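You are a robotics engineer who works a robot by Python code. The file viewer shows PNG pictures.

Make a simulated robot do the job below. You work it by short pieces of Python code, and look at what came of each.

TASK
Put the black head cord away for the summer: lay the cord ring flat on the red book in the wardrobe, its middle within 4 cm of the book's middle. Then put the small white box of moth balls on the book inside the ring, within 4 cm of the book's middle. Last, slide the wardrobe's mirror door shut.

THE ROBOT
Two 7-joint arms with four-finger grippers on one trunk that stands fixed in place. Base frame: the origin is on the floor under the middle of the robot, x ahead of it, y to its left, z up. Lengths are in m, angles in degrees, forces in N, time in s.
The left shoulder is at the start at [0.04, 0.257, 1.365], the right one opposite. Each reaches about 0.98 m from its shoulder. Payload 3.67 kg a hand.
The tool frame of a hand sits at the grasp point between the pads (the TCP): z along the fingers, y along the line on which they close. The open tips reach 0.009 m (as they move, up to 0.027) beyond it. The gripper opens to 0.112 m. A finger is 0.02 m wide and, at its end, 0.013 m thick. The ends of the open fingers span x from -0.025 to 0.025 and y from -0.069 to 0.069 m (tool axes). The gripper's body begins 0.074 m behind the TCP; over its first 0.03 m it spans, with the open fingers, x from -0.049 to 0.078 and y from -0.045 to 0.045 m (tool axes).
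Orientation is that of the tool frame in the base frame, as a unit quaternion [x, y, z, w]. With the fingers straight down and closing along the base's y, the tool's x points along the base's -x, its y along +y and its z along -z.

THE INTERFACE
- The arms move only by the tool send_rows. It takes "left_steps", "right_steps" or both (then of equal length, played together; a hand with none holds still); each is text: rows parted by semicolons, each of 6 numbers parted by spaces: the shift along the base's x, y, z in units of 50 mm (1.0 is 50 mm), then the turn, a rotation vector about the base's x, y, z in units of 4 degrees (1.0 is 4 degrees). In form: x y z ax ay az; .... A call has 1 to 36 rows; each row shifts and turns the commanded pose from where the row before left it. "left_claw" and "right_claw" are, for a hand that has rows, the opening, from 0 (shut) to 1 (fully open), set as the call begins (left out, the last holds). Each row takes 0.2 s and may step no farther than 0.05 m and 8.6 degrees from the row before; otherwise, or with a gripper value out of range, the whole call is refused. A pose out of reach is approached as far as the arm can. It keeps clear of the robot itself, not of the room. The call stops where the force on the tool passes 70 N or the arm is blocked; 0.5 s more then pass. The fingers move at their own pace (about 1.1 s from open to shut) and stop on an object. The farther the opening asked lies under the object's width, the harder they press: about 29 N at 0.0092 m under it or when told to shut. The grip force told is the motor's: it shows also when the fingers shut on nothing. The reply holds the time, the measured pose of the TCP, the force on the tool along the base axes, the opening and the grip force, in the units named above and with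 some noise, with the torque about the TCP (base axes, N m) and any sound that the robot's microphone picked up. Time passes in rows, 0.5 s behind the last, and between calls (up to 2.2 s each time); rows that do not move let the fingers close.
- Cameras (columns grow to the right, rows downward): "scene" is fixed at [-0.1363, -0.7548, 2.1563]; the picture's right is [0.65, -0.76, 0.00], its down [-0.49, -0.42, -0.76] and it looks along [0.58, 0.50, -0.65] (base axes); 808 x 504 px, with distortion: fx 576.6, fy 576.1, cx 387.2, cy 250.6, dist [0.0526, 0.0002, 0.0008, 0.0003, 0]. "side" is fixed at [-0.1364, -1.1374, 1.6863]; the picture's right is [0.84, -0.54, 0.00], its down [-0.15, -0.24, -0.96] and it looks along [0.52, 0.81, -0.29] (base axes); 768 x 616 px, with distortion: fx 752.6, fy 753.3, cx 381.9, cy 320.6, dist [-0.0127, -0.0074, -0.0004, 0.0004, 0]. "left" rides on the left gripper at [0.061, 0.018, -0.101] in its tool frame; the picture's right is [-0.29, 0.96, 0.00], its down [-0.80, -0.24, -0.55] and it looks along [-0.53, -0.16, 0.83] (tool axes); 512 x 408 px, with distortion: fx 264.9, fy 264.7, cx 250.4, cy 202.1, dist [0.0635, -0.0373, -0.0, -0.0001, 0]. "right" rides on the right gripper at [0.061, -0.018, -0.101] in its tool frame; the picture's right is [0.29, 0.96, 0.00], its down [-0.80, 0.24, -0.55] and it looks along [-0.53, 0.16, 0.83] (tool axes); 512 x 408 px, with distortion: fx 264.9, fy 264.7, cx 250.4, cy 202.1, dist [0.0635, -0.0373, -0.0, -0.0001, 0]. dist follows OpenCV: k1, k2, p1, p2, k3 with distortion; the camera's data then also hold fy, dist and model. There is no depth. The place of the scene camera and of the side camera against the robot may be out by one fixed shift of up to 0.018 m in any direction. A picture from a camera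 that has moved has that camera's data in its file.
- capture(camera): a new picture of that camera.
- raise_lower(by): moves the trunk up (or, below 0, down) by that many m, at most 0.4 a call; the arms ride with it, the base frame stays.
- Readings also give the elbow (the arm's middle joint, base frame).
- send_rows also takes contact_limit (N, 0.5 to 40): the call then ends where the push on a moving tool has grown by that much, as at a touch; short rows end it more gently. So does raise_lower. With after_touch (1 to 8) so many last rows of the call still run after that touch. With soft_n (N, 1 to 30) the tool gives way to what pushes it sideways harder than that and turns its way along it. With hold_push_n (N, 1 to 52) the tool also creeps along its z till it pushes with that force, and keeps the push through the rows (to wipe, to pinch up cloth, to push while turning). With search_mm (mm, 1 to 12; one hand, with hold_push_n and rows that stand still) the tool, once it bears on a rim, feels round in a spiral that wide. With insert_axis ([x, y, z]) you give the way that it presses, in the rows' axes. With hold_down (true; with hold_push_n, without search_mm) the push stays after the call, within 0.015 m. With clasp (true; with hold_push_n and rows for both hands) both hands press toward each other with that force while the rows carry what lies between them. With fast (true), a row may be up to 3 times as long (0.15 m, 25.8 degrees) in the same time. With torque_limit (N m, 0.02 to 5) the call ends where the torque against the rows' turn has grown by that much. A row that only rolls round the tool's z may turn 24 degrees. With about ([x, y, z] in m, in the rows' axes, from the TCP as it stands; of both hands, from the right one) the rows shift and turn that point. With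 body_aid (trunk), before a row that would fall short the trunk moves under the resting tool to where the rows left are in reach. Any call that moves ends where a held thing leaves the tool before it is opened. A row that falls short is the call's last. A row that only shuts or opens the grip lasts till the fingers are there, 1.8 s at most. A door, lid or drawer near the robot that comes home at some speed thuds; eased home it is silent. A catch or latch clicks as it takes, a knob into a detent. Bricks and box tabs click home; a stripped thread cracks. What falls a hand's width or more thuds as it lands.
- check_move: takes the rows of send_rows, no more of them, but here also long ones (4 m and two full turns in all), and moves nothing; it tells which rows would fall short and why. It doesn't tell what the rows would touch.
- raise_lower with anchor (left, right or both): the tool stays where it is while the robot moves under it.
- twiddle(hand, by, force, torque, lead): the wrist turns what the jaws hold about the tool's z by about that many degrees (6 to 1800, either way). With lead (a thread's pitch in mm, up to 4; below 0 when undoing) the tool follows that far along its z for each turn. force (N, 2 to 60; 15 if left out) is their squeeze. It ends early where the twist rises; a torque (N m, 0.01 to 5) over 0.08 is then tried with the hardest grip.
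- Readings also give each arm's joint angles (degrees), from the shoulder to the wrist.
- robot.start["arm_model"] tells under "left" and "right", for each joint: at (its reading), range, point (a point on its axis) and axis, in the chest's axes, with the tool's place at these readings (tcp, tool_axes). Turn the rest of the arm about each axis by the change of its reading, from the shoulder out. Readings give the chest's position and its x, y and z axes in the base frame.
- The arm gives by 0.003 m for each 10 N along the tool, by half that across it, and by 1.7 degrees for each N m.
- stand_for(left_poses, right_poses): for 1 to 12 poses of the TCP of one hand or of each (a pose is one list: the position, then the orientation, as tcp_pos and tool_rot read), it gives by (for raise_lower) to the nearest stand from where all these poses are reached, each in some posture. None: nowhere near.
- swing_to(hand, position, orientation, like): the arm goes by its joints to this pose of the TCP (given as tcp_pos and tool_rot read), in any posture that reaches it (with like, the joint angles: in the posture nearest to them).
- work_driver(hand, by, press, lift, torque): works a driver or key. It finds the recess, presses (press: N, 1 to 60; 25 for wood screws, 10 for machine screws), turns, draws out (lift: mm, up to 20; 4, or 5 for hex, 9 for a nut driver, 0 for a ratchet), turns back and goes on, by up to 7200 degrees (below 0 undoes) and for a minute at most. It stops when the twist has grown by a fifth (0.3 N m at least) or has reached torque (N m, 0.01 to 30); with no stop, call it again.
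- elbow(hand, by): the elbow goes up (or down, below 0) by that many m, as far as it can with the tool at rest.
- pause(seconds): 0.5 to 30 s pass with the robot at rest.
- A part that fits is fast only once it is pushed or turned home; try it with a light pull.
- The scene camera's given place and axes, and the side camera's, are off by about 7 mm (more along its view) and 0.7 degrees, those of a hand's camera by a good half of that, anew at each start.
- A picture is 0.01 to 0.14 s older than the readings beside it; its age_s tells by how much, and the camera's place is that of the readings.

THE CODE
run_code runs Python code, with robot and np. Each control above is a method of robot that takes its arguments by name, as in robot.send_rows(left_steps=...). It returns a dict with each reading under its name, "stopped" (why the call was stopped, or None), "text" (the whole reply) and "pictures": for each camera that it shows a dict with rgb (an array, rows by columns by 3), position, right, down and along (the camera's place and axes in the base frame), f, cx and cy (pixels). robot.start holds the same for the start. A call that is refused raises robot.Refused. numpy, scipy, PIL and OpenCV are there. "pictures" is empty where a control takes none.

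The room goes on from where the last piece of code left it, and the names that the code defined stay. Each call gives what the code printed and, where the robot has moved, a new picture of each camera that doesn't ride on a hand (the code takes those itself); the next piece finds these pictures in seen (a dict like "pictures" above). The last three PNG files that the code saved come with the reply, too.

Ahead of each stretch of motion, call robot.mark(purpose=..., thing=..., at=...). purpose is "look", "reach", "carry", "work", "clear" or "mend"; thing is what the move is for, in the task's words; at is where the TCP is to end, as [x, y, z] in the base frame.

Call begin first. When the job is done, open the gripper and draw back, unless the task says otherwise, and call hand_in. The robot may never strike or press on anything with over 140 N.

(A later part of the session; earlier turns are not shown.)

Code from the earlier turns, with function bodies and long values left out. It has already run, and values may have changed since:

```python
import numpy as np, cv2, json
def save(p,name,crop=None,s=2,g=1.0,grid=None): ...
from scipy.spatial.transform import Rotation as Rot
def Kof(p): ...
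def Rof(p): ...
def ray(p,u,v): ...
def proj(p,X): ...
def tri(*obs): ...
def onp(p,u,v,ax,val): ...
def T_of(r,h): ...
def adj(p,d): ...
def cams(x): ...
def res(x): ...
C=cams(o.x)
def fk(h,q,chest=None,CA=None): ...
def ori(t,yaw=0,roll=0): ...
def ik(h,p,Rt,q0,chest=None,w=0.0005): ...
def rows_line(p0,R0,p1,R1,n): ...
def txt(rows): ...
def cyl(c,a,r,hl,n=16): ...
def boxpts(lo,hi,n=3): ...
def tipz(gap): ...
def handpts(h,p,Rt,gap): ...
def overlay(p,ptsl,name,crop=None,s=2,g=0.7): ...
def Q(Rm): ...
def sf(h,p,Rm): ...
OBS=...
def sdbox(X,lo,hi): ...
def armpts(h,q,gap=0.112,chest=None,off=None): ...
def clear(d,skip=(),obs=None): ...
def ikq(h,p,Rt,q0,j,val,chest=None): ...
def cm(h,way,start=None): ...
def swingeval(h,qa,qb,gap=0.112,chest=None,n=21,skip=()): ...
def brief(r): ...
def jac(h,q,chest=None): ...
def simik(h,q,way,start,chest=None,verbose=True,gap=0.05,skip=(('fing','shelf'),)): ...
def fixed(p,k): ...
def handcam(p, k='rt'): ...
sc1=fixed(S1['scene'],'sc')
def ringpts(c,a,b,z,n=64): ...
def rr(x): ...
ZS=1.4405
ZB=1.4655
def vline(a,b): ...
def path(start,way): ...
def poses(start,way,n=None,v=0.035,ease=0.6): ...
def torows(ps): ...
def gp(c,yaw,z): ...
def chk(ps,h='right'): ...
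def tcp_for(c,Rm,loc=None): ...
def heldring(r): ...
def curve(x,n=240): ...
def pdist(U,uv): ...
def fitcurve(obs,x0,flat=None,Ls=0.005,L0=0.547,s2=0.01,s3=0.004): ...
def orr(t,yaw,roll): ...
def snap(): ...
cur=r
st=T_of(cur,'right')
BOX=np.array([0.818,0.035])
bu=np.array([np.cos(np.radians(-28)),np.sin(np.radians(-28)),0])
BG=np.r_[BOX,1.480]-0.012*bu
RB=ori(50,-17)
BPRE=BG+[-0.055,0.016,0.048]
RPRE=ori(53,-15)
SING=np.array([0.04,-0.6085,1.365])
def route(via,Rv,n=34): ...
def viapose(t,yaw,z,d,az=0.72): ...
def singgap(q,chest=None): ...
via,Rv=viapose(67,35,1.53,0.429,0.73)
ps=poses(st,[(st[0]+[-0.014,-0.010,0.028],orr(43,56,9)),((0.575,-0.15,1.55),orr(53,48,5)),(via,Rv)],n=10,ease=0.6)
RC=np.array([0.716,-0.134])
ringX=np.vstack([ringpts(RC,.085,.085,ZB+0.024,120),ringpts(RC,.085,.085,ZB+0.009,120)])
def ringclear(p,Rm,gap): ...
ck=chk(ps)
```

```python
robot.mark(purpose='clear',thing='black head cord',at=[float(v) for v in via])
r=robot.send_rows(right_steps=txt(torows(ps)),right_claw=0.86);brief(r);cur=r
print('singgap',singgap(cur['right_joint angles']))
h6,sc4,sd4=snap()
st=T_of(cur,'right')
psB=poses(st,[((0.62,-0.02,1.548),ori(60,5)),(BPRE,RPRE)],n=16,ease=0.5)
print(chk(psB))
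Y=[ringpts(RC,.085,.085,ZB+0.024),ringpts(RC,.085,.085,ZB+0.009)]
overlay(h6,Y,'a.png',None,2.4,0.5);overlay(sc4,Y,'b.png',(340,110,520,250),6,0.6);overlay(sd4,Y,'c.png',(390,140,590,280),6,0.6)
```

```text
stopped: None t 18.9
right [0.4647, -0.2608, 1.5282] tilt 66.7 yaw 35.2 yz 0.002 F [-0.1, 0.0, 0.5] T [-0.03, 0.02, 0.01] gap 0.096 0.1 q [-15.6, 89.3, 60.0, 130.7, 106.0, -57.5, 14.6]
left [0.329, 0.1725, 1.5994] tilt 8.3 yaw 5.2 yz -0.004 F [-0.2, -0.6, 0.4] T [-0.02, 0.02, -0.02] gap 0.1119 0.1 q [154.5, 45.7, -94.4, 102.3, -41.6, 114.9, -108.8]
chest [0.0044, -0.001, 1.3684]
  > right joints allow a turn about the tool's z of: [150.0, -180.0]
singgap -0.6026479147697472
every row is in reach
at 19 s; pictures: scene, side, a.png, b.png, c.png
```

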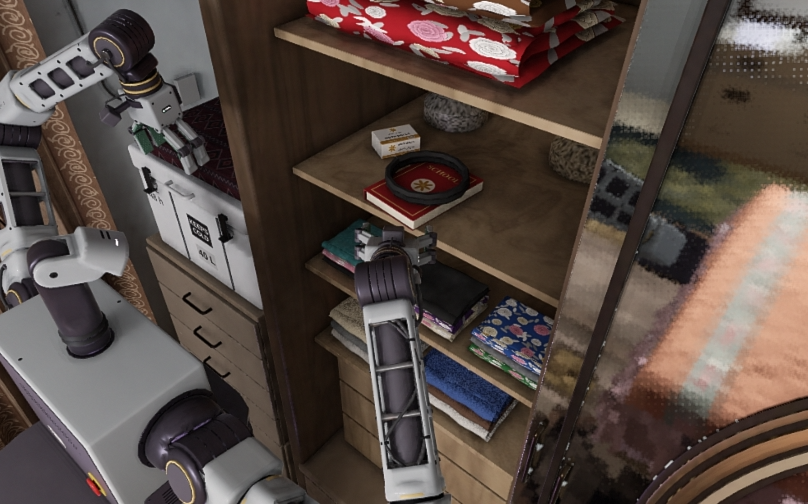

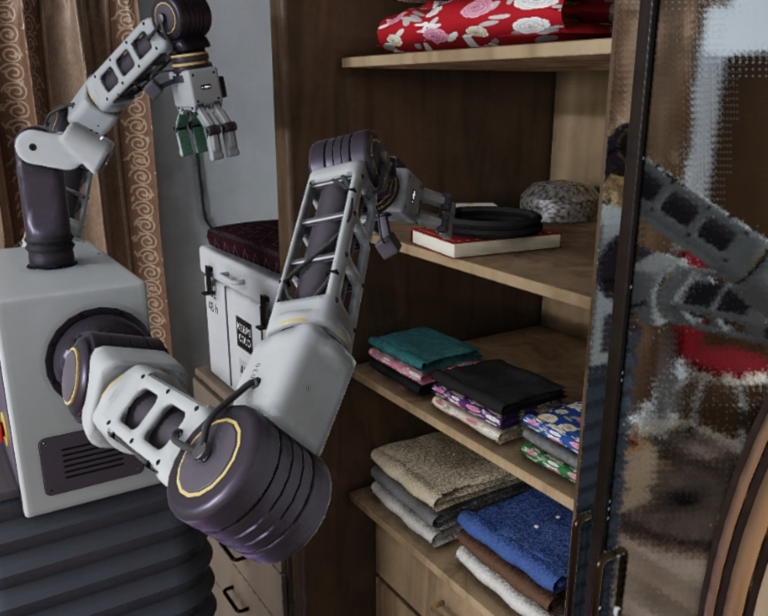

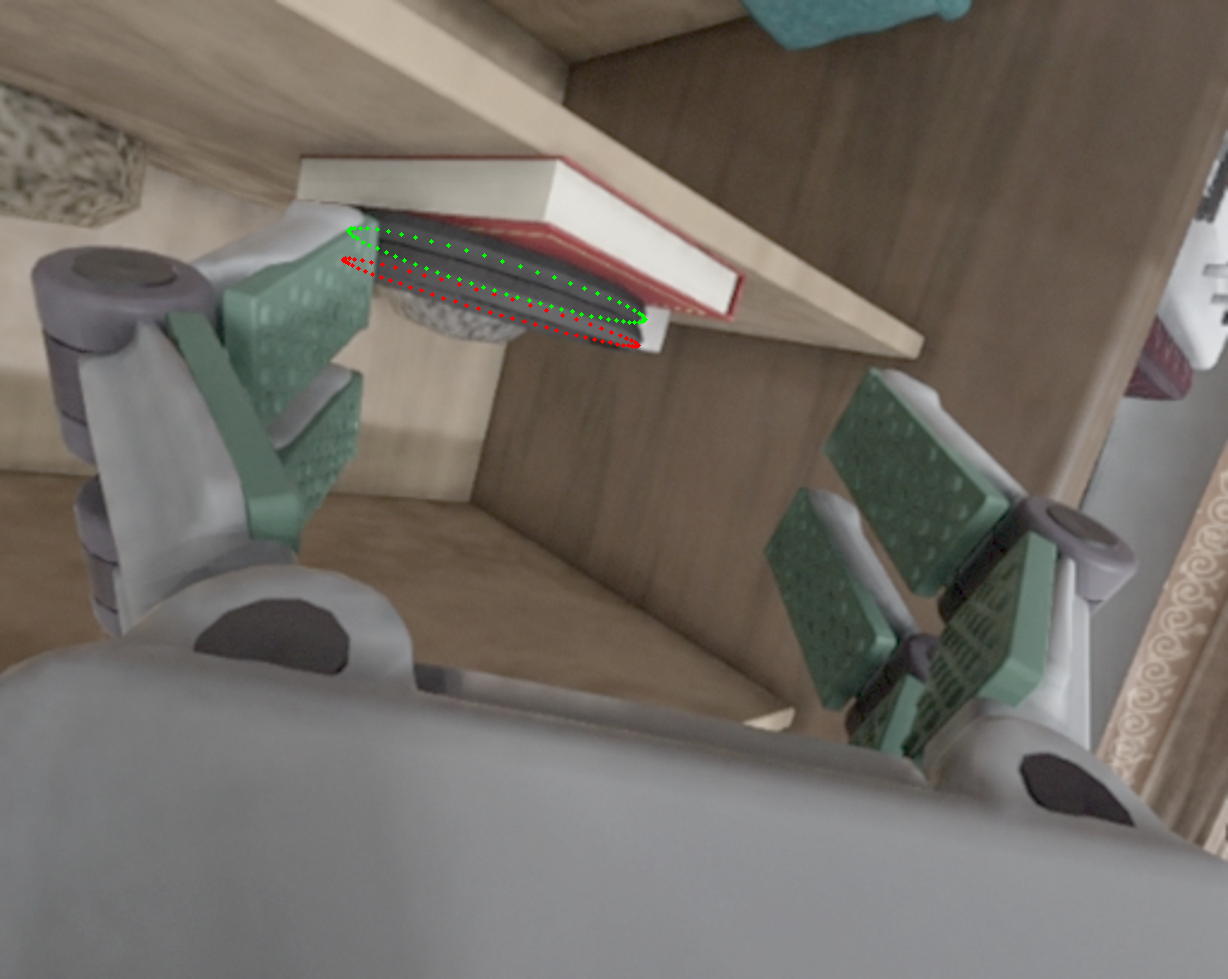

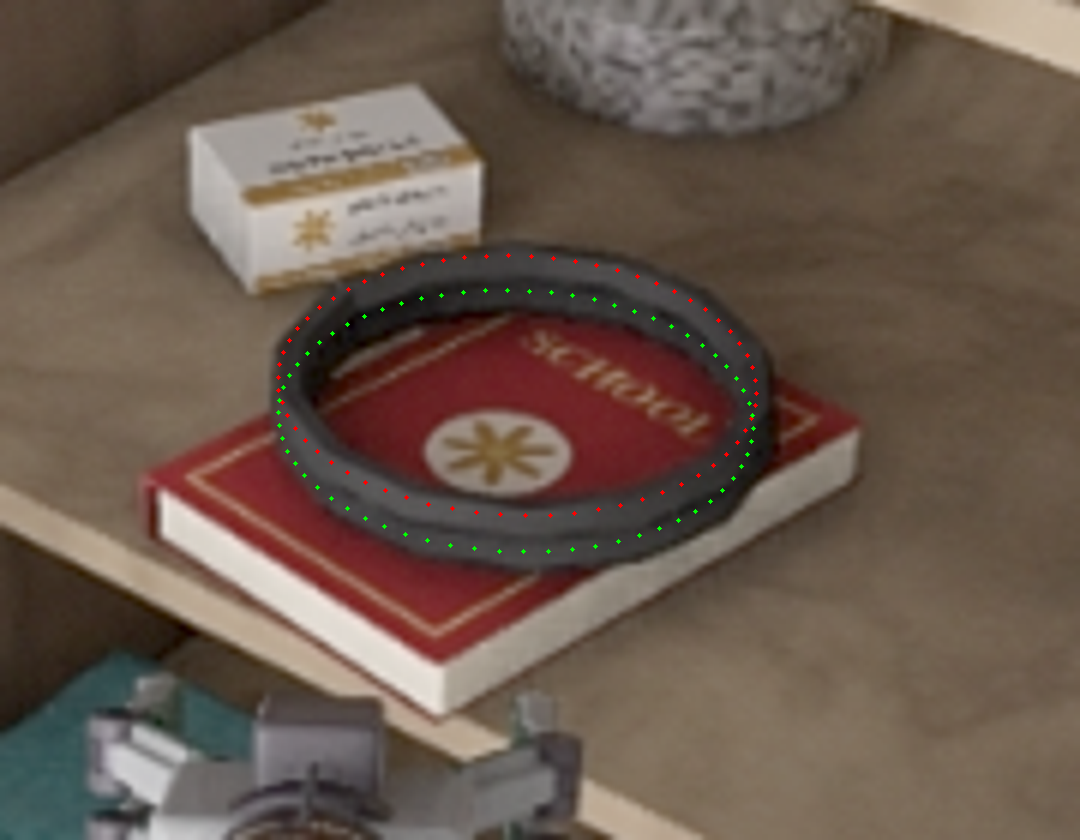

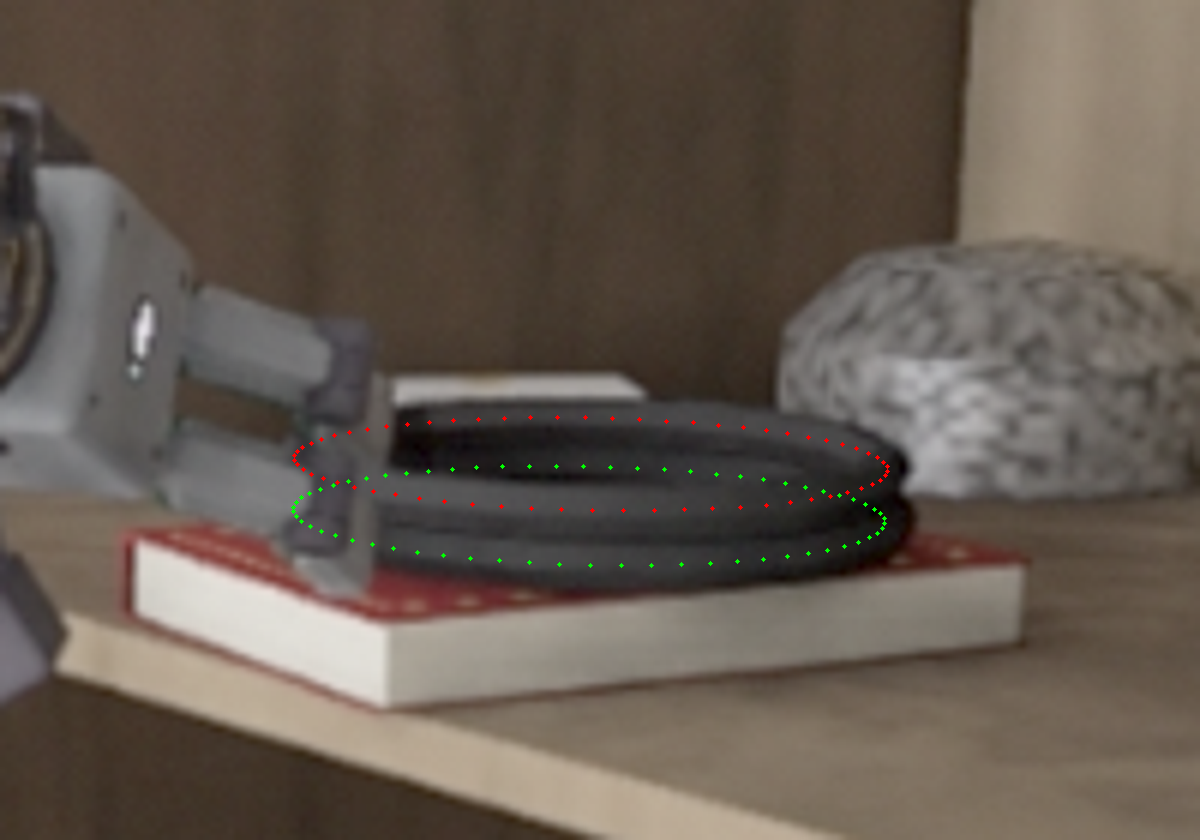

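```python
RC=np.array([0.717,-0.135])
ringX=np.vstack([ringpts(RC,.085,.085,ZB+0.024,120),ringpts(RC,.085,.085,ZB+0.009,120)])
OBS['book']=([0.592,-0.226,1.44],[0.824,-0.047,1.466])
psB=poses(st,[((0.60,-0.03,1.548),ori(60,5)),(BPRE,RPRE)],n=14,ease=0.5)
fin=poses(psB[-1],[(BG,RB)],n=3)[1:]
print(chk(psB),chk(psB+fin))
q=np.array([45,65,0,130,90,-80,15.])
for p,Rm in (psB+fin)[5:]:
    o=[]
    for seed in([90,0,-30,60,10,-80,30],[120,0,-80,60,60,-70,40]):
        q,e=ik('right',p-[0.005,-0.002,0.002],Rm,np.array(seed,float));o.append((np.round(q),round(e,3),clear(armpts('right',q,0.096,off=np.array([0.005,-0.002,0.002])),[('fing','shelf')])[0]))
    print(p,min(ringclear(p,Rm,0.096).values()),*o)
```

```text
every row is in reach every row is in reach
[ 0.5256 -0.121   1.545 ] 0.084 (array([  70.,   17.,  -19.,  124.,   39., -115.,   29.]), np.float64(0.0), (0.066, 'fing', 'book')) (array([115.,  56., -71., 124.,  74., -76.,  55.]), np.float64(0.0), (0.066, 'fing', 'book'))
[ 0.5472 -0.0896  1.5467] 0.065 (array([  73.,   14.,  -25.,  119.,   32., -115.,   33.]), np.float64(0.0), (0.058, 'fing', 'book')) (array([116.,  48., -73., 119.,  70., -81.,  60.]), np.float64(0.0), (0.058, 'fing', 'book'))
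[ 0.5709 -0.0603  1.5477] 0.049 (array([  76.,   10.,  -30.,  113.,   26., -115.,   35.]), np.float64(0.0), (0.053, 'fing', 'book')) (array([116.,  40., -75., 113.,  66., -84.,  64.]), np.float64(0.0), (0.053, 'fing', 'book'))
[ 0.5959 -0.0339  1.548 ] 0.038 (array([  78.,    4.,  -32.,  106.,   19., -115.,   36.]), np.float64(0.0), (0.053, 'fing', 'book')) (array([117.,  32., -77., 106.,  64., -87.,  67.]), np.float64(0.0), (0.053, 'fing', 'book'))
[ 0.6225 -0.0108  1.5471] 0.031 (array([  79.,   -0.,  -34.,   98.,   13., -114.,   37.]), np.float64(0.0), (0.052, 'fing', 'book')) (array([118.,  25., -79.,  98.,  62., -89.,  69.]), np.float64(0.0), (0.052, 'fing', 'book'))
[0.6516 0.0093 1.5443] 0.026 (array([  82.,   -4.,  -35.,   89.,   10., -112.,   39.]), np.float64(0.0), (0.049, 'fing', 'book')) (array([118.,  19., -81.,  89.,  61., -90.,  70.]), np.float64(0.0), (0.049, 'fing', 'book'))
[0.6811 0.0262 1.5403] 0.025 (array([  85.,   -7.,  -36.,   79.,    7., -109.,   41.]), np.float64(0.0), (0.046, 'fing', 'book')) (array([117.,  13., -83.,  79.,  60., -90.,  70.]), np.float64(0.0), (0.046, 'fing', 'book'))
[0.709  0.0396 1.5358] 0.028 (array([  88.,  -11.,  -37.,   69.,    5., -106.,   43.]), np.float64(0.0), (0.034, 'wrist', 'side')) (array([117.,   7., -84.,  69.,  60., -90.,  69.]), np.float64(0.0), (0.038, 'wrist', 'side'))
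[0.7333 0.0497 1.5315] 0.035 (array([  91.,  -14.,  -37.,   59.,    4., -103.,   45.]), np.float64(0.0), (0.016, 'wrist', 'side')) (array([117.,   1., -84.,  59.,  59., -89.,  67.]), np.float64(0.0), (0.019, 'wrist', 'side'))
[0.7524 0.0566 1.528 ] 0.042 (array([  94.,  -17.,  -36.,   49.,    4., -100.,   46.]), np.float64(0.0), (0.003, 'wrist', 'side')) (array([116.,  -4., -85.,  49.,  59., -88.,  65.]), np.float64(0.0), (0.005, 'wrist', 'side'))
[0.7683 0.052  1.5141] 0.04 (array([ 95., -17., -36.,  45.,   4., -97.,  46.]), np.float64(0.0), (0.006, 'wrist', 'side')) (array([115.,  -6., -85.,  45.,  58., -87.,  64.]), np.float64(0.0), (0.008, 'wrist', 'side'))
[0.7915 0.0453 1.4939] 0.035 (array([ 96., -18., -36.,  39.,   4., -93.,  47.]), np.float64(0.0), (0.011, 'wrist', 'side')) (array([113.,  -8., -85.,  39.,  58., -84.,  61.]), np.float64(0.0), (0.012, 'wrist', 'side'))
[0.8074 0.0406 1.48  ] 0.034 (array([ 97., -19., -35.,  32.,   4., -90.,  47.]), np.float64(0.0), (0.015, 'wrist', 'side')) (array([112., -11., -85.,  32.,  58., -82.,  59.]), np.float64(0.0), (0.015, 'wrist', 'side'))
at 19 s; pictures: scene, side
```

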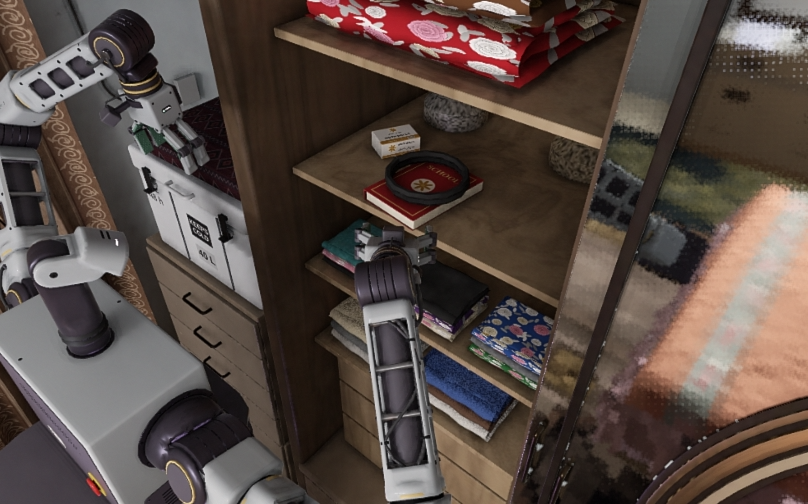

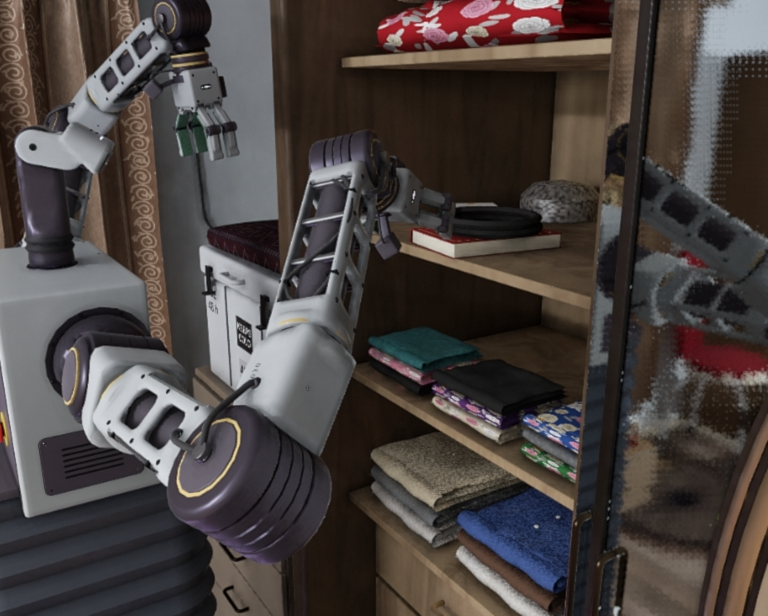

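```python
BPRE=np.array([0.768,0.039,1.53]);RPRE=ori(53,-10);RB=ori(50,-15);BG=np.r_[BOX,1.480]-0.009*bu
psB=poses(st,[((0.60,-0.04,1.55),ori(60,8)),(BPRE,RPRE)],n=14,ease=0.5)
fin=poses(psB[-1],[(BG,RB)],n=3)[1:]
ck=chk(psB);print(ck,chk(psB+fin))
worst=9
for p,Rm in (psB+fin)[7:]:
    o=[]
    for seed in([90,0,-30,60,10,-80,30],[120,0,-80,60,60,-70,40]):
        q,e=ik('right',p-[0.005,-0.002,0.002],Rm,np.array(seed,float));o.append((round(e,3),clear(armpts('right',q,0.096,off=np.array([0.005,-0.002,0.002])),[('fing','shelf')])[0]))
    print(p,min(ringclear(p,Rm,0.096).values()),*o);worst=min(worst,o[0][1][0],o[1][1][0],min(ringclear(p,Rm,0.096).values()))
if ck.startswith('every') and worst>0.015:
    robot.mark(purpose='reach',thing='small white box of moth balls',at=[float(v) for v in BG])
    r=robot.send_rows(right_steps=txt(torows(psB)));brief(r);cur=r
    h7,sc5,sd5=snap()
    save(h7,'a.png',None,2.4,0.6,20)
```

```text
every row is in reach every row is in reach
[ 0.576  -0.062   1.5497] 0.045 (np.float64(0.0), (0.054, 'fing', 'book')) (np.float64(0.0), (0.054, 'fing', 'book'))
[ 0.6021 -0.0383  1.55  ] 0.033 (np.float64(0.0), (0.054, 'fing', 'book')) (np.float64(0.0), (0.054, 'fing', 'book'))
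[ 0.6307 -0.0177  1.5488] 0.025 (np.float64(0.0), (0.053, 'fing', 'book')) (np.float64(0.0), (0.053, 'fing', 'book'))
[0.6617 0.0002 1.5459] 0.02 (np.float64(0.0), (0.05, 'fing', 'book')) (np.float64(0.0), (0.05, 'fing', 'book'))
[0.6929 0.0147 1.542 ] 0.016 (np.float64(0.0), (0.046, 'fing', 'book')) (np.float64(0.0), (0.046, 'fing', 'book'))
[0.7222 0.0259 1.5377] 0.016 (np.float64(0.0), (0.039, 'wrist', 'upper')) (np.float64(0.0), (0.039, 'wrist', 'upper'))
[0.7479 0.0339 1.5335] 0.022 (np.float64(0.0), (0.027, 'wrist', 'upper')) (np.float64(0.0), (0.026, 'wrist', 'upper'))
[0.768 0.039 1.53 ] 0.029 (np.float64(0.0), (0.024, 'wrist', 'upper')) (np.float64(0.0), (0.022, 'wrist', 'upper'))
[0.7801 0.0391 1.5156] 0.029 (np.float64(0.0), (0.032, 'wrist', 'side')) (np.float64(0.0), (0.033, 'wrist', 'side'))
[0.7979 0.0392 1.4944] 0.028 (np.float64(0.0), (0.026, 'wrist', 'side')) (np.float64(0.0), (0.027, 'wrist', 'side'))
[0.8101 0.0392 1.48  ] 0.033 (np.float64(0.0), (0.022, 'wrist', 'side')) (np.float64(0.0), (0.022, 'wrist', 'side'))
stopped: stopped in row 14 (right hand): the arm was blocked; the commanded pose is now the measured one t 26.8
right [0.6516, -0.0417, 1.5472] tilt 60.4 yaw 3.7 yz 0.083 F [-0.8, 0.0, 0.4] T [-0.01, -0.01, 0.0] gap 0.096 0.1 q [-59.1, 147.5, 93.9, 99.3, 65.6, -77.0, 69.7]
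left [0.3278, 0.1737, 1.5997] tilt 8.3 yaw 5.0 yz -0.004 F [0.0, -0.1, 0.2] T [-0.01, 0.01, -0.01] gap 0.1119 0.0 q [153.8, 46.4, -93.7, 103.8, -41.8, 114.5, -108.1]
chest [0.0048, 0.0009, 1.3763]
  > right joints allow a turn about the tool's z of: [0.0, 0.0]
  > stops so far: 1
  > stopped in row 14 (right hand): the arm was blocked; the commanded pose is now the measured one
at 27 s; pictures: scene, side, a.png
```

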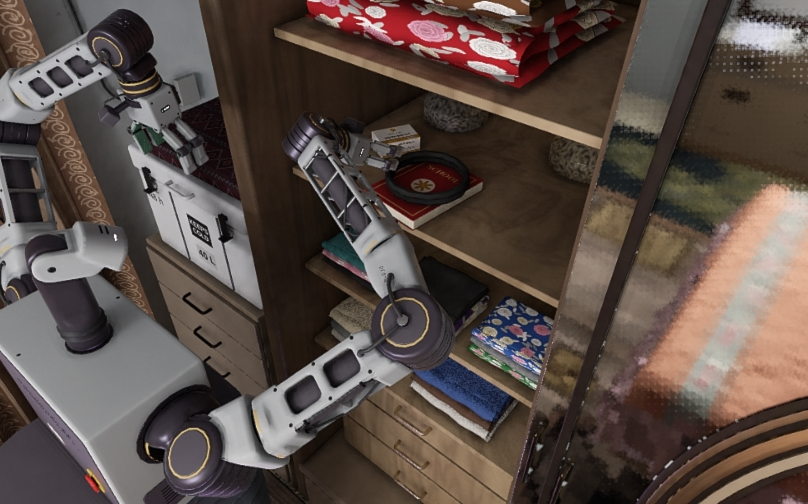

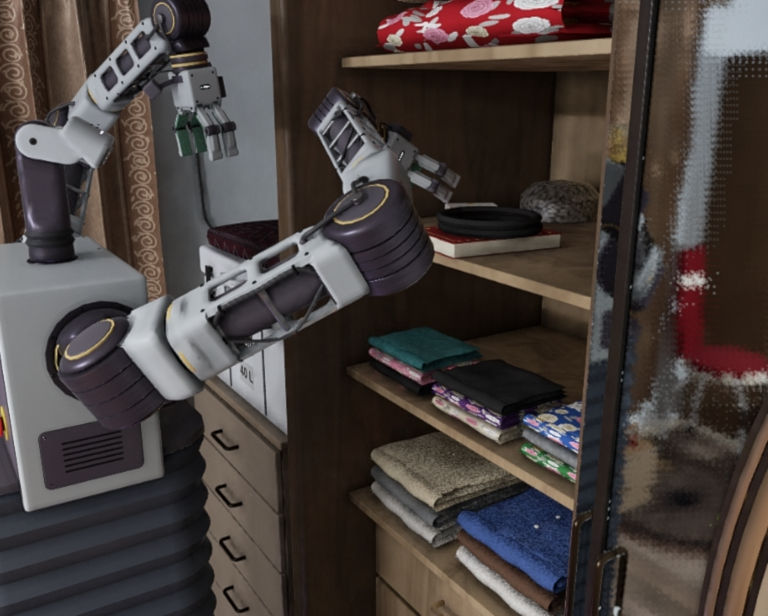

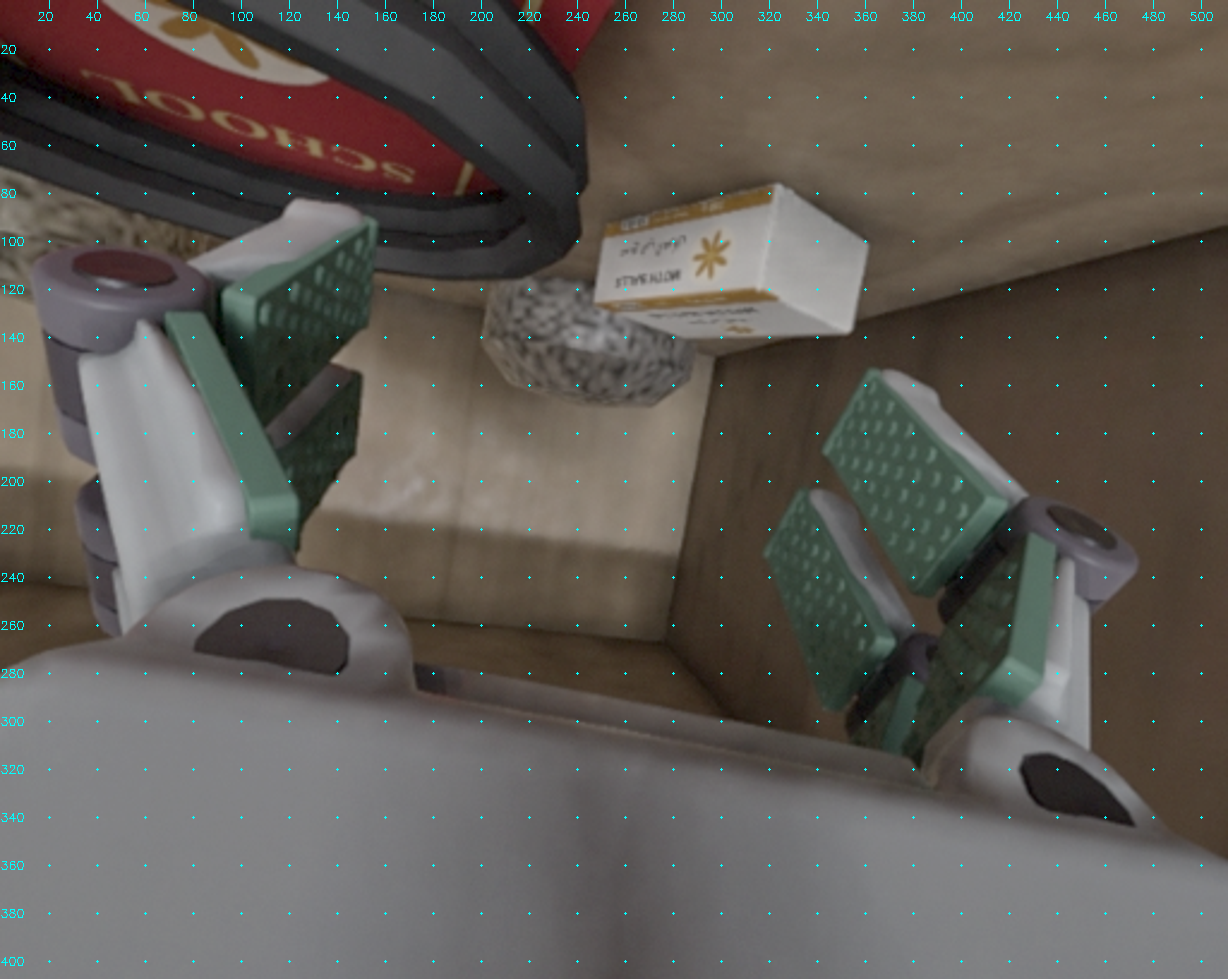

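```python
st=T_of(cur,'right');ch=cur['chest position']
print(ringclear(*st,0.096))
SING=np.array([0.04,-0.6085,1.365])
for d in(0.425,0.415,0.405):
    via,Rv=viapose(67,35,1.53,d,0.73)
    ps=poses(st,[(st[0]+[-0.05,-0.03,0.006],ori(61,9)),(via,Rv)],n=10,ease=0.6)
    q=simik('right',cur['right_joint angles'],[(p,Rm,1) for p,Rm in ps[1:]],st,chest=ch,gap=0.096,verbose=False)
    print(d,via,np.round(q),singgap(q),fk('right',q,ch)[2][3])
    for v in(70,60,50):
        q2,e=ikq('right',via-[0.005,-0.002,0.002],Rv,[45,65,0,130,90,-80,15.],1,v,ch);print('  elbow down',np.round(q2),fk('right',q2,ch)[2][3])
        pb=poses((via,Rv),[((0.60,-0.04,1.55),ori(60,8)),(BPRE,RPRE),(BG,RB)],n=16)
        q3=simik('right',q2,[(p,Rm,1) for p,Rm in pb[1:]],(via,Rv),chest=ch,gap=0.096,verbose=False);print('     at box',np.round(q3))
```

```text
{'fing': 0.017, 'body': 0.082, 'cam': 0.099}
0.425 [ 0.4623 -0.2631  1.53  ] [-62.  88. 106. 132. 107. -57.  14.] -2.2367520656165425 [ 0.051  -0.6063  1.388 ]
  elbow down [ 41.  70.  10. 132.  94. -75.  17.] [ 0.14   -0.586   1.3067]
     at box [104. -10. -66.  37.  38. -86.  55.]
  elbow down [ 45.  60.   9. 132.  89. -84.  18.] [ 0.184  -0.5609  1.2741]
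     at box [103. -10. -63.  37.  35. -87.  54.]
  elbow down [ 48.  50.  10. 132.  83. -93.  17.] [ 0.2263 -0.5268  1.2479]
     at box [101. -11. -59.  37.  31. -87.  53.]
0.415 [ 0.453  -0.2714  1.53  ] [-61.  86. 106. 132. 109. -57.  12.] -4.175880385475736 [ 0.0399 -0.6067  1.3821]
  elbow down [ 37.  70.  15. 132.  96. -76.  16.] [ 0.1323 -0.5871  1.3011]
     at box [104. -10. -67.  37.  39. -86.  55.]
  elbow down [ 43.  60.  13. 132.  90. -85.  17.] [ 0.1783 -0.562   1.2692]
     at box [103. -10. -64.  37.  35. -87.  54.]
  elbow down [ 47.  50.  13. 132.  84. -94.  16.] [ 0.2223 -0.5278  1.2442]
     at box [101. -11. -60.  37.  31. -87.  53.]
0.405 [ 0.4435 -0.2799  1.53  ] [-60.  84. 106. 133. 110. -58.  11.] -6.117141629512531 [ 0.0288 -0.6066  1.376 ]
  elbow down [ 32.  70.  21. 133.  97. -77.  16.] [ 0.124  -0.5882  1.2959]
     at box [104. -10. -68.  37.  40. -86.  55.]
  elbow down [ 40.  60.  17. 133.  91. -86.  16.] [ 0.1722 -0.563   1.2645]
     at box [103. -10. -64.  37.  36. -87.  54.]
  elbow down [ 45.  50.  16. 133.  86. -95.  16.] [ 0.2181 -0.5289  1.2406]
     at box [102. -11. -60.  37.  31. -87.  53.]
at 27 s; pictures: none, as the robot has not moved
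```

```python
via,Rv=viapose(67,35,1.535,0.415,0.73)
ps=poses(st,[(st[0]+[-0.05,-0.03,0.008],ori(61,9)),(via,Rv)],n=9,ease=0.6)
for p,Rm in ps[:5]: print(p,ringclear(p,Rm,0.096))
print(chk(ps))
robot.mark(purpose='mend',thing='small white box of moth balls',at=[float(v) for v in via])
r=robot.send_rows(right_steps=txt(torows(ps)));brief(r);cur=r
print('singgap',singgap(cur['right_joint angles']),cur['right_elbow'])
```

```text
[ 0.6516 -0.0417  1.5472] {'fing': 0.017, 'body': 0.082, 'cam': 0.099}
[ 0.6334 -0.0512  1.5509] {'fing': 0.022, 'body': 0.095, 'cam': 0.112}
[ 0.6072 -0.0674  1.555 ] {'fing': 0.031, 'body': 0.115, 'cam': 0.133}
[ 0.579  -0.0911  1.5552] {'fing': 0.046, 'body': 0.135, 'cam': 0.154}
[ 0.5488 -0.1202  1.5547] {'fing': 0.071, 'body': 0.162, 'cam': 0.181}
every row is in reach
stopped: None t 29.1
right [0.4513, -0.2769, 1.534] tilt 67.1 yaw 35.4 yz 0.000 F [0.2, -0.6, -0.6] T [-0.01, 0.01, 0.02] gap 0.096 0.1 q [-43.8, 85.6, 89.2, 131.6, 108.5, -58.4, 11.6]
left [0.3286, 0.1715, 1.5994] tilt 8.3 yaw 5.0 yz -0.002 F [0.3, 0.3, 0.1] T [0.04, 0.03, 0.05] gap 0.1119 0.1 q [153.6, 46.3, -93.8, 103.6, -42.0, 114.4, -108.3]
chest [0.0031, -0.0004, 1.377]
  > right joints allow a turn about the tool's z of: [160.0, -180.0]
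  > stops so far: 1
singgap -4.396184129175097 [0.0428, -0.6095, 1.3722]
at 29 s; pictures: scene, side
```

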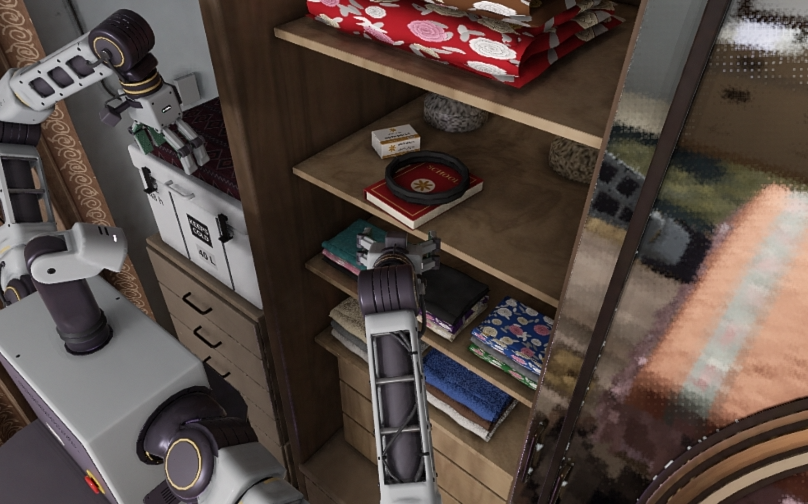

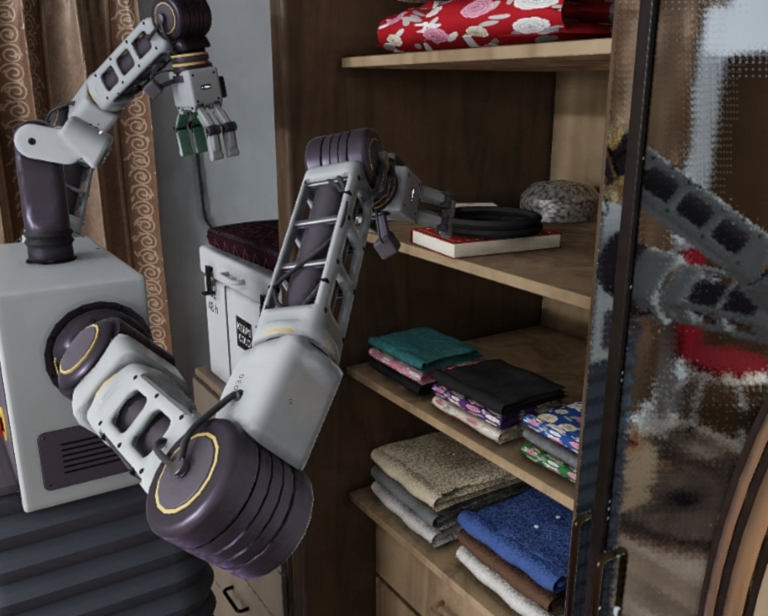

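```python
robot.mark(purpose='mend',thing='small white box of moth balls',at=[float(v) for v in cur['right_tcp_pos']])
r=robot.elbow(hand='right',by=-0.09);brief(r);cur=r;print(r['right_elbow'])
st=T_of(cur,'right');ch=cur['chest position']
psB=poses(st,[((0.60,-0.035,1.553),ori(60,8)),(BPRE,RPRE)],n=14,ease=0.5)
fin=poses(psB[-1],[(BG,RB)],n=3)[1:]
print(chk(psB+fin))
simik('right',cur['right_joint angles'],[(p,Rm,1) for p,Rm in psB[1:]+fin],st,chest=ch,gap=0.096)
```

```text
stopped: None t 33.9
right [0.451, -0.2772, 1.5345] tilt 67.1 yaw 35.2 yz -0.000 F [-0.6, -0.1, 0.5] T [0.04, 0.03, 0.0] gap 0.096 0.0 q [39.9, 66.5, 14.2, 131.4, 94.1, -79.3, 16.1]
left [0.3275, 0.1713, 1.5995] tilt 8.4 yaw 5.0 yz -0.002 F [-0.2, 0.3, 0.9] T [-0.03, -0.01, -0.01] gap 0.1119 0.0 q [153.9, 46.2, -93.9, 103.4, -41.8, 114.6, -108.3]
chest [0.0034, -0.0009, 1.3746]
  > stops so far: 1
[0.1481, -0.5815, 1.2888]
every row is in reach
   [ 0.4573 -0.2548  1.5379] [ 49.  70.   3. 132.  92. -76.  22.] err 0.000 elbow [ 0.1481 -0.5871  1.3178] (0.131, 'fing', 'book')
   [ 0.4668 -0.2267  1.5417] [ 63.  68. -11. 132.  86. -78.  29.] err 0.000 elbow [ 0.1778 -0.5782  1.3351] (0.114, 'fing', 'book')
   [ 0.4798 -0.1946  1.5453] [ 73.  60. -22. 131.  78. -84.  35.] err 0.000 elbow [ 0.2249 -0.5546  1.3454] (0.097, 'fing', 'book')
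   [ 0.4967 -0.1606  1.5484] [ 80.  52. -31. 129.  71. -89.  41.] err 0.000 elbow [ 0.2677 -0.5243  1.3599] (0.086, 'fing', 'book')
   [ 0.5172 -0.1265  1.5506] [ 86.  45. -38. 126.  64. -93.  46.] err 0.000 elbow [ 0.3027 -0.4901  1.3765] (0.075, 'fing', 'book')
   [ 0.5409 -0.0941  1.5521] [ 90.  38. -44. 120.  58. -96.  50.] err 0.000 elbow [ 0.3295 -0.4547  1.3931] (0.065, 'fing', 'book')
   [ 0.567  -0.0646  1.5528] [ 93.  32. -49. 114.  53. -98.  53.] err 0.000 elbow [ 0.349  -0.4199  1.4082] (0.058, 'fing', 'book')
   [ 0.5945 -0.0394  1.553 ] [ 96.  26. -53. 107.  49. -99.  55.] err 0.000 elbow [ 0.3626 -0.3868  1.4217] (0.058, 'fing', 'book')
   [ 0.6237 -0.0182  1.5521] [  98.   21.  -57.   99.   46. -100.   56.] err 0.000 elbow [ 0.3716 -0.3554  1.4332] (0.056, 'fing', 'book')
   [0.6559 0.     1.5487] [ 99.  16. -59.  90.  44. -99.  57.] err 0.000 elbow [ 0.3775 -0.3242  1.4428] (0.053, 'fing', 'book')
   [0.6887 0.0149 1.544 ] [101.  11. -61.  81.  42. -98.  57.] err 0.000 elbow [ 0.3805 -0.2934  1.451 ] (0.048, 'fing', 'book')
   [0.7197 0.0261 1.5388] [102.   6. -63.  71.  41. -96.  57.] err 0.000 elbow [ 0.3806 -0.2633  1.4586] (0.039, 'wrist', 'upper')
   [0.7468 0.034  1.534 ] [103.   1. -64.  61.  40. -93.  56.] err 0.000 elbow [ 0.3781 -0.2346  1.4657] (0.026, 'wrist', 'upper')
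   [0.768 0.039 1.53 ] [105.  -3. -64.  52.  39. -91.  55.] err 0.000 elbow [ 0.3736 -0.2089  1.4723] (0.022, 'wrist', 'upper')
   [0.7801 0.0391 1.5156] [104.  -5. -65.  48.  39. -90.  55.] err 0.000 elbow [ 0.3728 -0.1981  1.4694] (0.032, 'wrist', 'side')
   [0.7979 0.0392 1.4944] [104.  -8. -66.  41.  38. -88.  55.] err 0.000 elbow [ 0.3697 -0.1787  1.4665] (0.026, 'wrist', 'side')
   [0.8101 0.0392 1.48  ] [104. -11. -66.  35.  38. -86.  54.] err 0.000 elbow [ 0.3654 -0.1613  1.4658] (0.022, 'wrist', 'side')
at 34 s; pictures: scene, side
```

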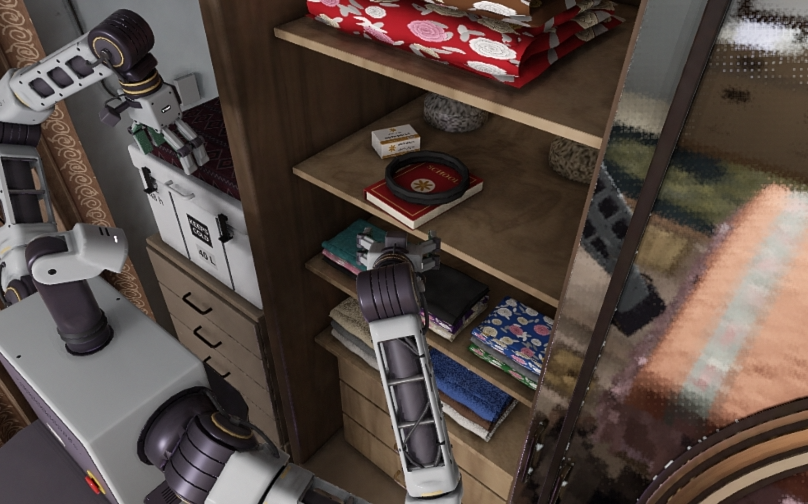

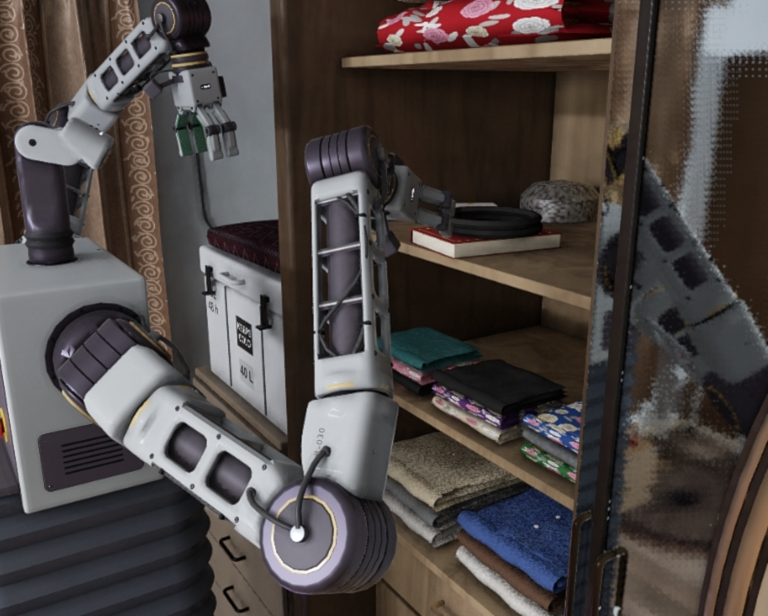

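```python
for nm,o in {'nrb':[(h7,324,75.7),(sc1,381.5,158.5)],'nrt':[(h7,316,121.5),(sc1,381.3,143.7),(C['sd'],449.5,207)],'nlb':[(h7,360.5,101),(sc1,371.3,145.5)],'nlt':[(h7,354,138),(sc1,371,131),(C['sd'],444,202.7)],'frb':[(h7,252,92.5),(sc1,419.3,151)],'frt':[(h7,247,124.5),(sc1,420,136),(C['sd'],500.5,206.7)]}.items(): print(nm,*tri(*o))
save(h7,'a.png',(230,60,380,160),8,0.7,10)
```

```text
nrb [0.7578 0.0271 1.4429] [array([-0.3, -0.7]), array([-0.1, -0.2])]
nrt [0.7566 0.027  1.4825] [array([-0.5,  0.2]), array([-0.3,  0. ]), array([0.2, 0.1])]
nlb [0.7826 0.0808 1.4464] [array([ 0., -0.]), array([ 0., -0.])]
nlt [0.7868 0.0847 1.4819] [array([0.3, 0.5]), array([-0.1,  0.2]), array([0.2, 0. ])]
frb [ 0.8457 -0.0181  1.441 ] [array([-0.3, -0.7]), array([-0.1, -0.3])]
frt [ 0.8471 -0.0173  1.4796] [array([-0.3,  2. ]), array([-0.1,  0.1]), array([-0.1,  1. ])]
at 34 s; pictures: a.png
```

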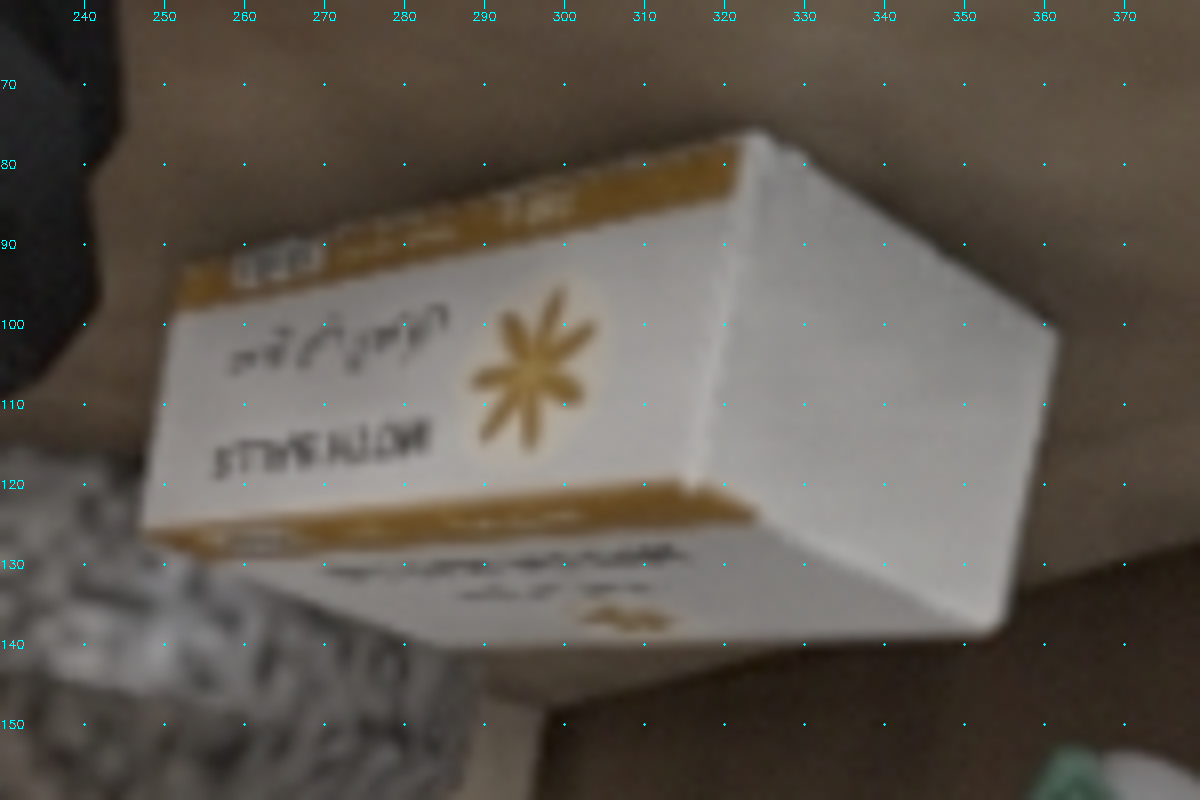

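```python
BOX=np.array([0.817,0.0335]);bu=np.array([np.cos(np.radians(-26.7)),np.sin(np.radians(-26.7)),0]);BG=np.r_[BOX,1.480]-0.008*bu
robot.mark(purpose='reach',thing='small white box of moth balls',at=[float(v) for v in BG])
r=robot.send_rows(right_steps=txt(torows(psB)));brief(r);cur=r
h8,sc5,sd5=snap()
def boxc(c,yaw,z0):
    Rz=Rot.from_euler('z',yaw,degrees=True).as_matrix();return boxpts([-.05,-.0325,0],[.05,.0325,.04],2)@Rz.T+[c[0],c[1],z0]
overlay(h8,[boxc(BOX,-26.7,ZS),handpts('right',BG,RB,0.104)['fing'][:54]],'a.png',None,2.4,0.6)
```

```text
stopped: None t 38.1
right [0.7677, 0.0414, 1.53] tilt 53.1 yaw -10.0 yz 0.002 F [0.2, 0.3, -0.7] T [0.0, 0.0, 0.02] gap 0.096 0.1 q [104.5, -3.1, -62.6, 52.6, 37.6, -92.0, 53.9]
left [0.3277, 0.1746, 1.5998] tilt 8.3 yaw 5.2 yz -0.004 F [-0.3, 0.1, 0.1] T [0.0, -0.03, 0.01] gap 0.1119 0.0 q [154.7, 45.6, -94.2, 102.2, -41.3, 115.1, -108.6]
chest [0.0061, 0.002, 1.3674]
  > right joints allow a turn about the tool's z of: [130.0, -230.0]
  > stops so far: 1
at 38 s; pictures: scene, side, a.png
```

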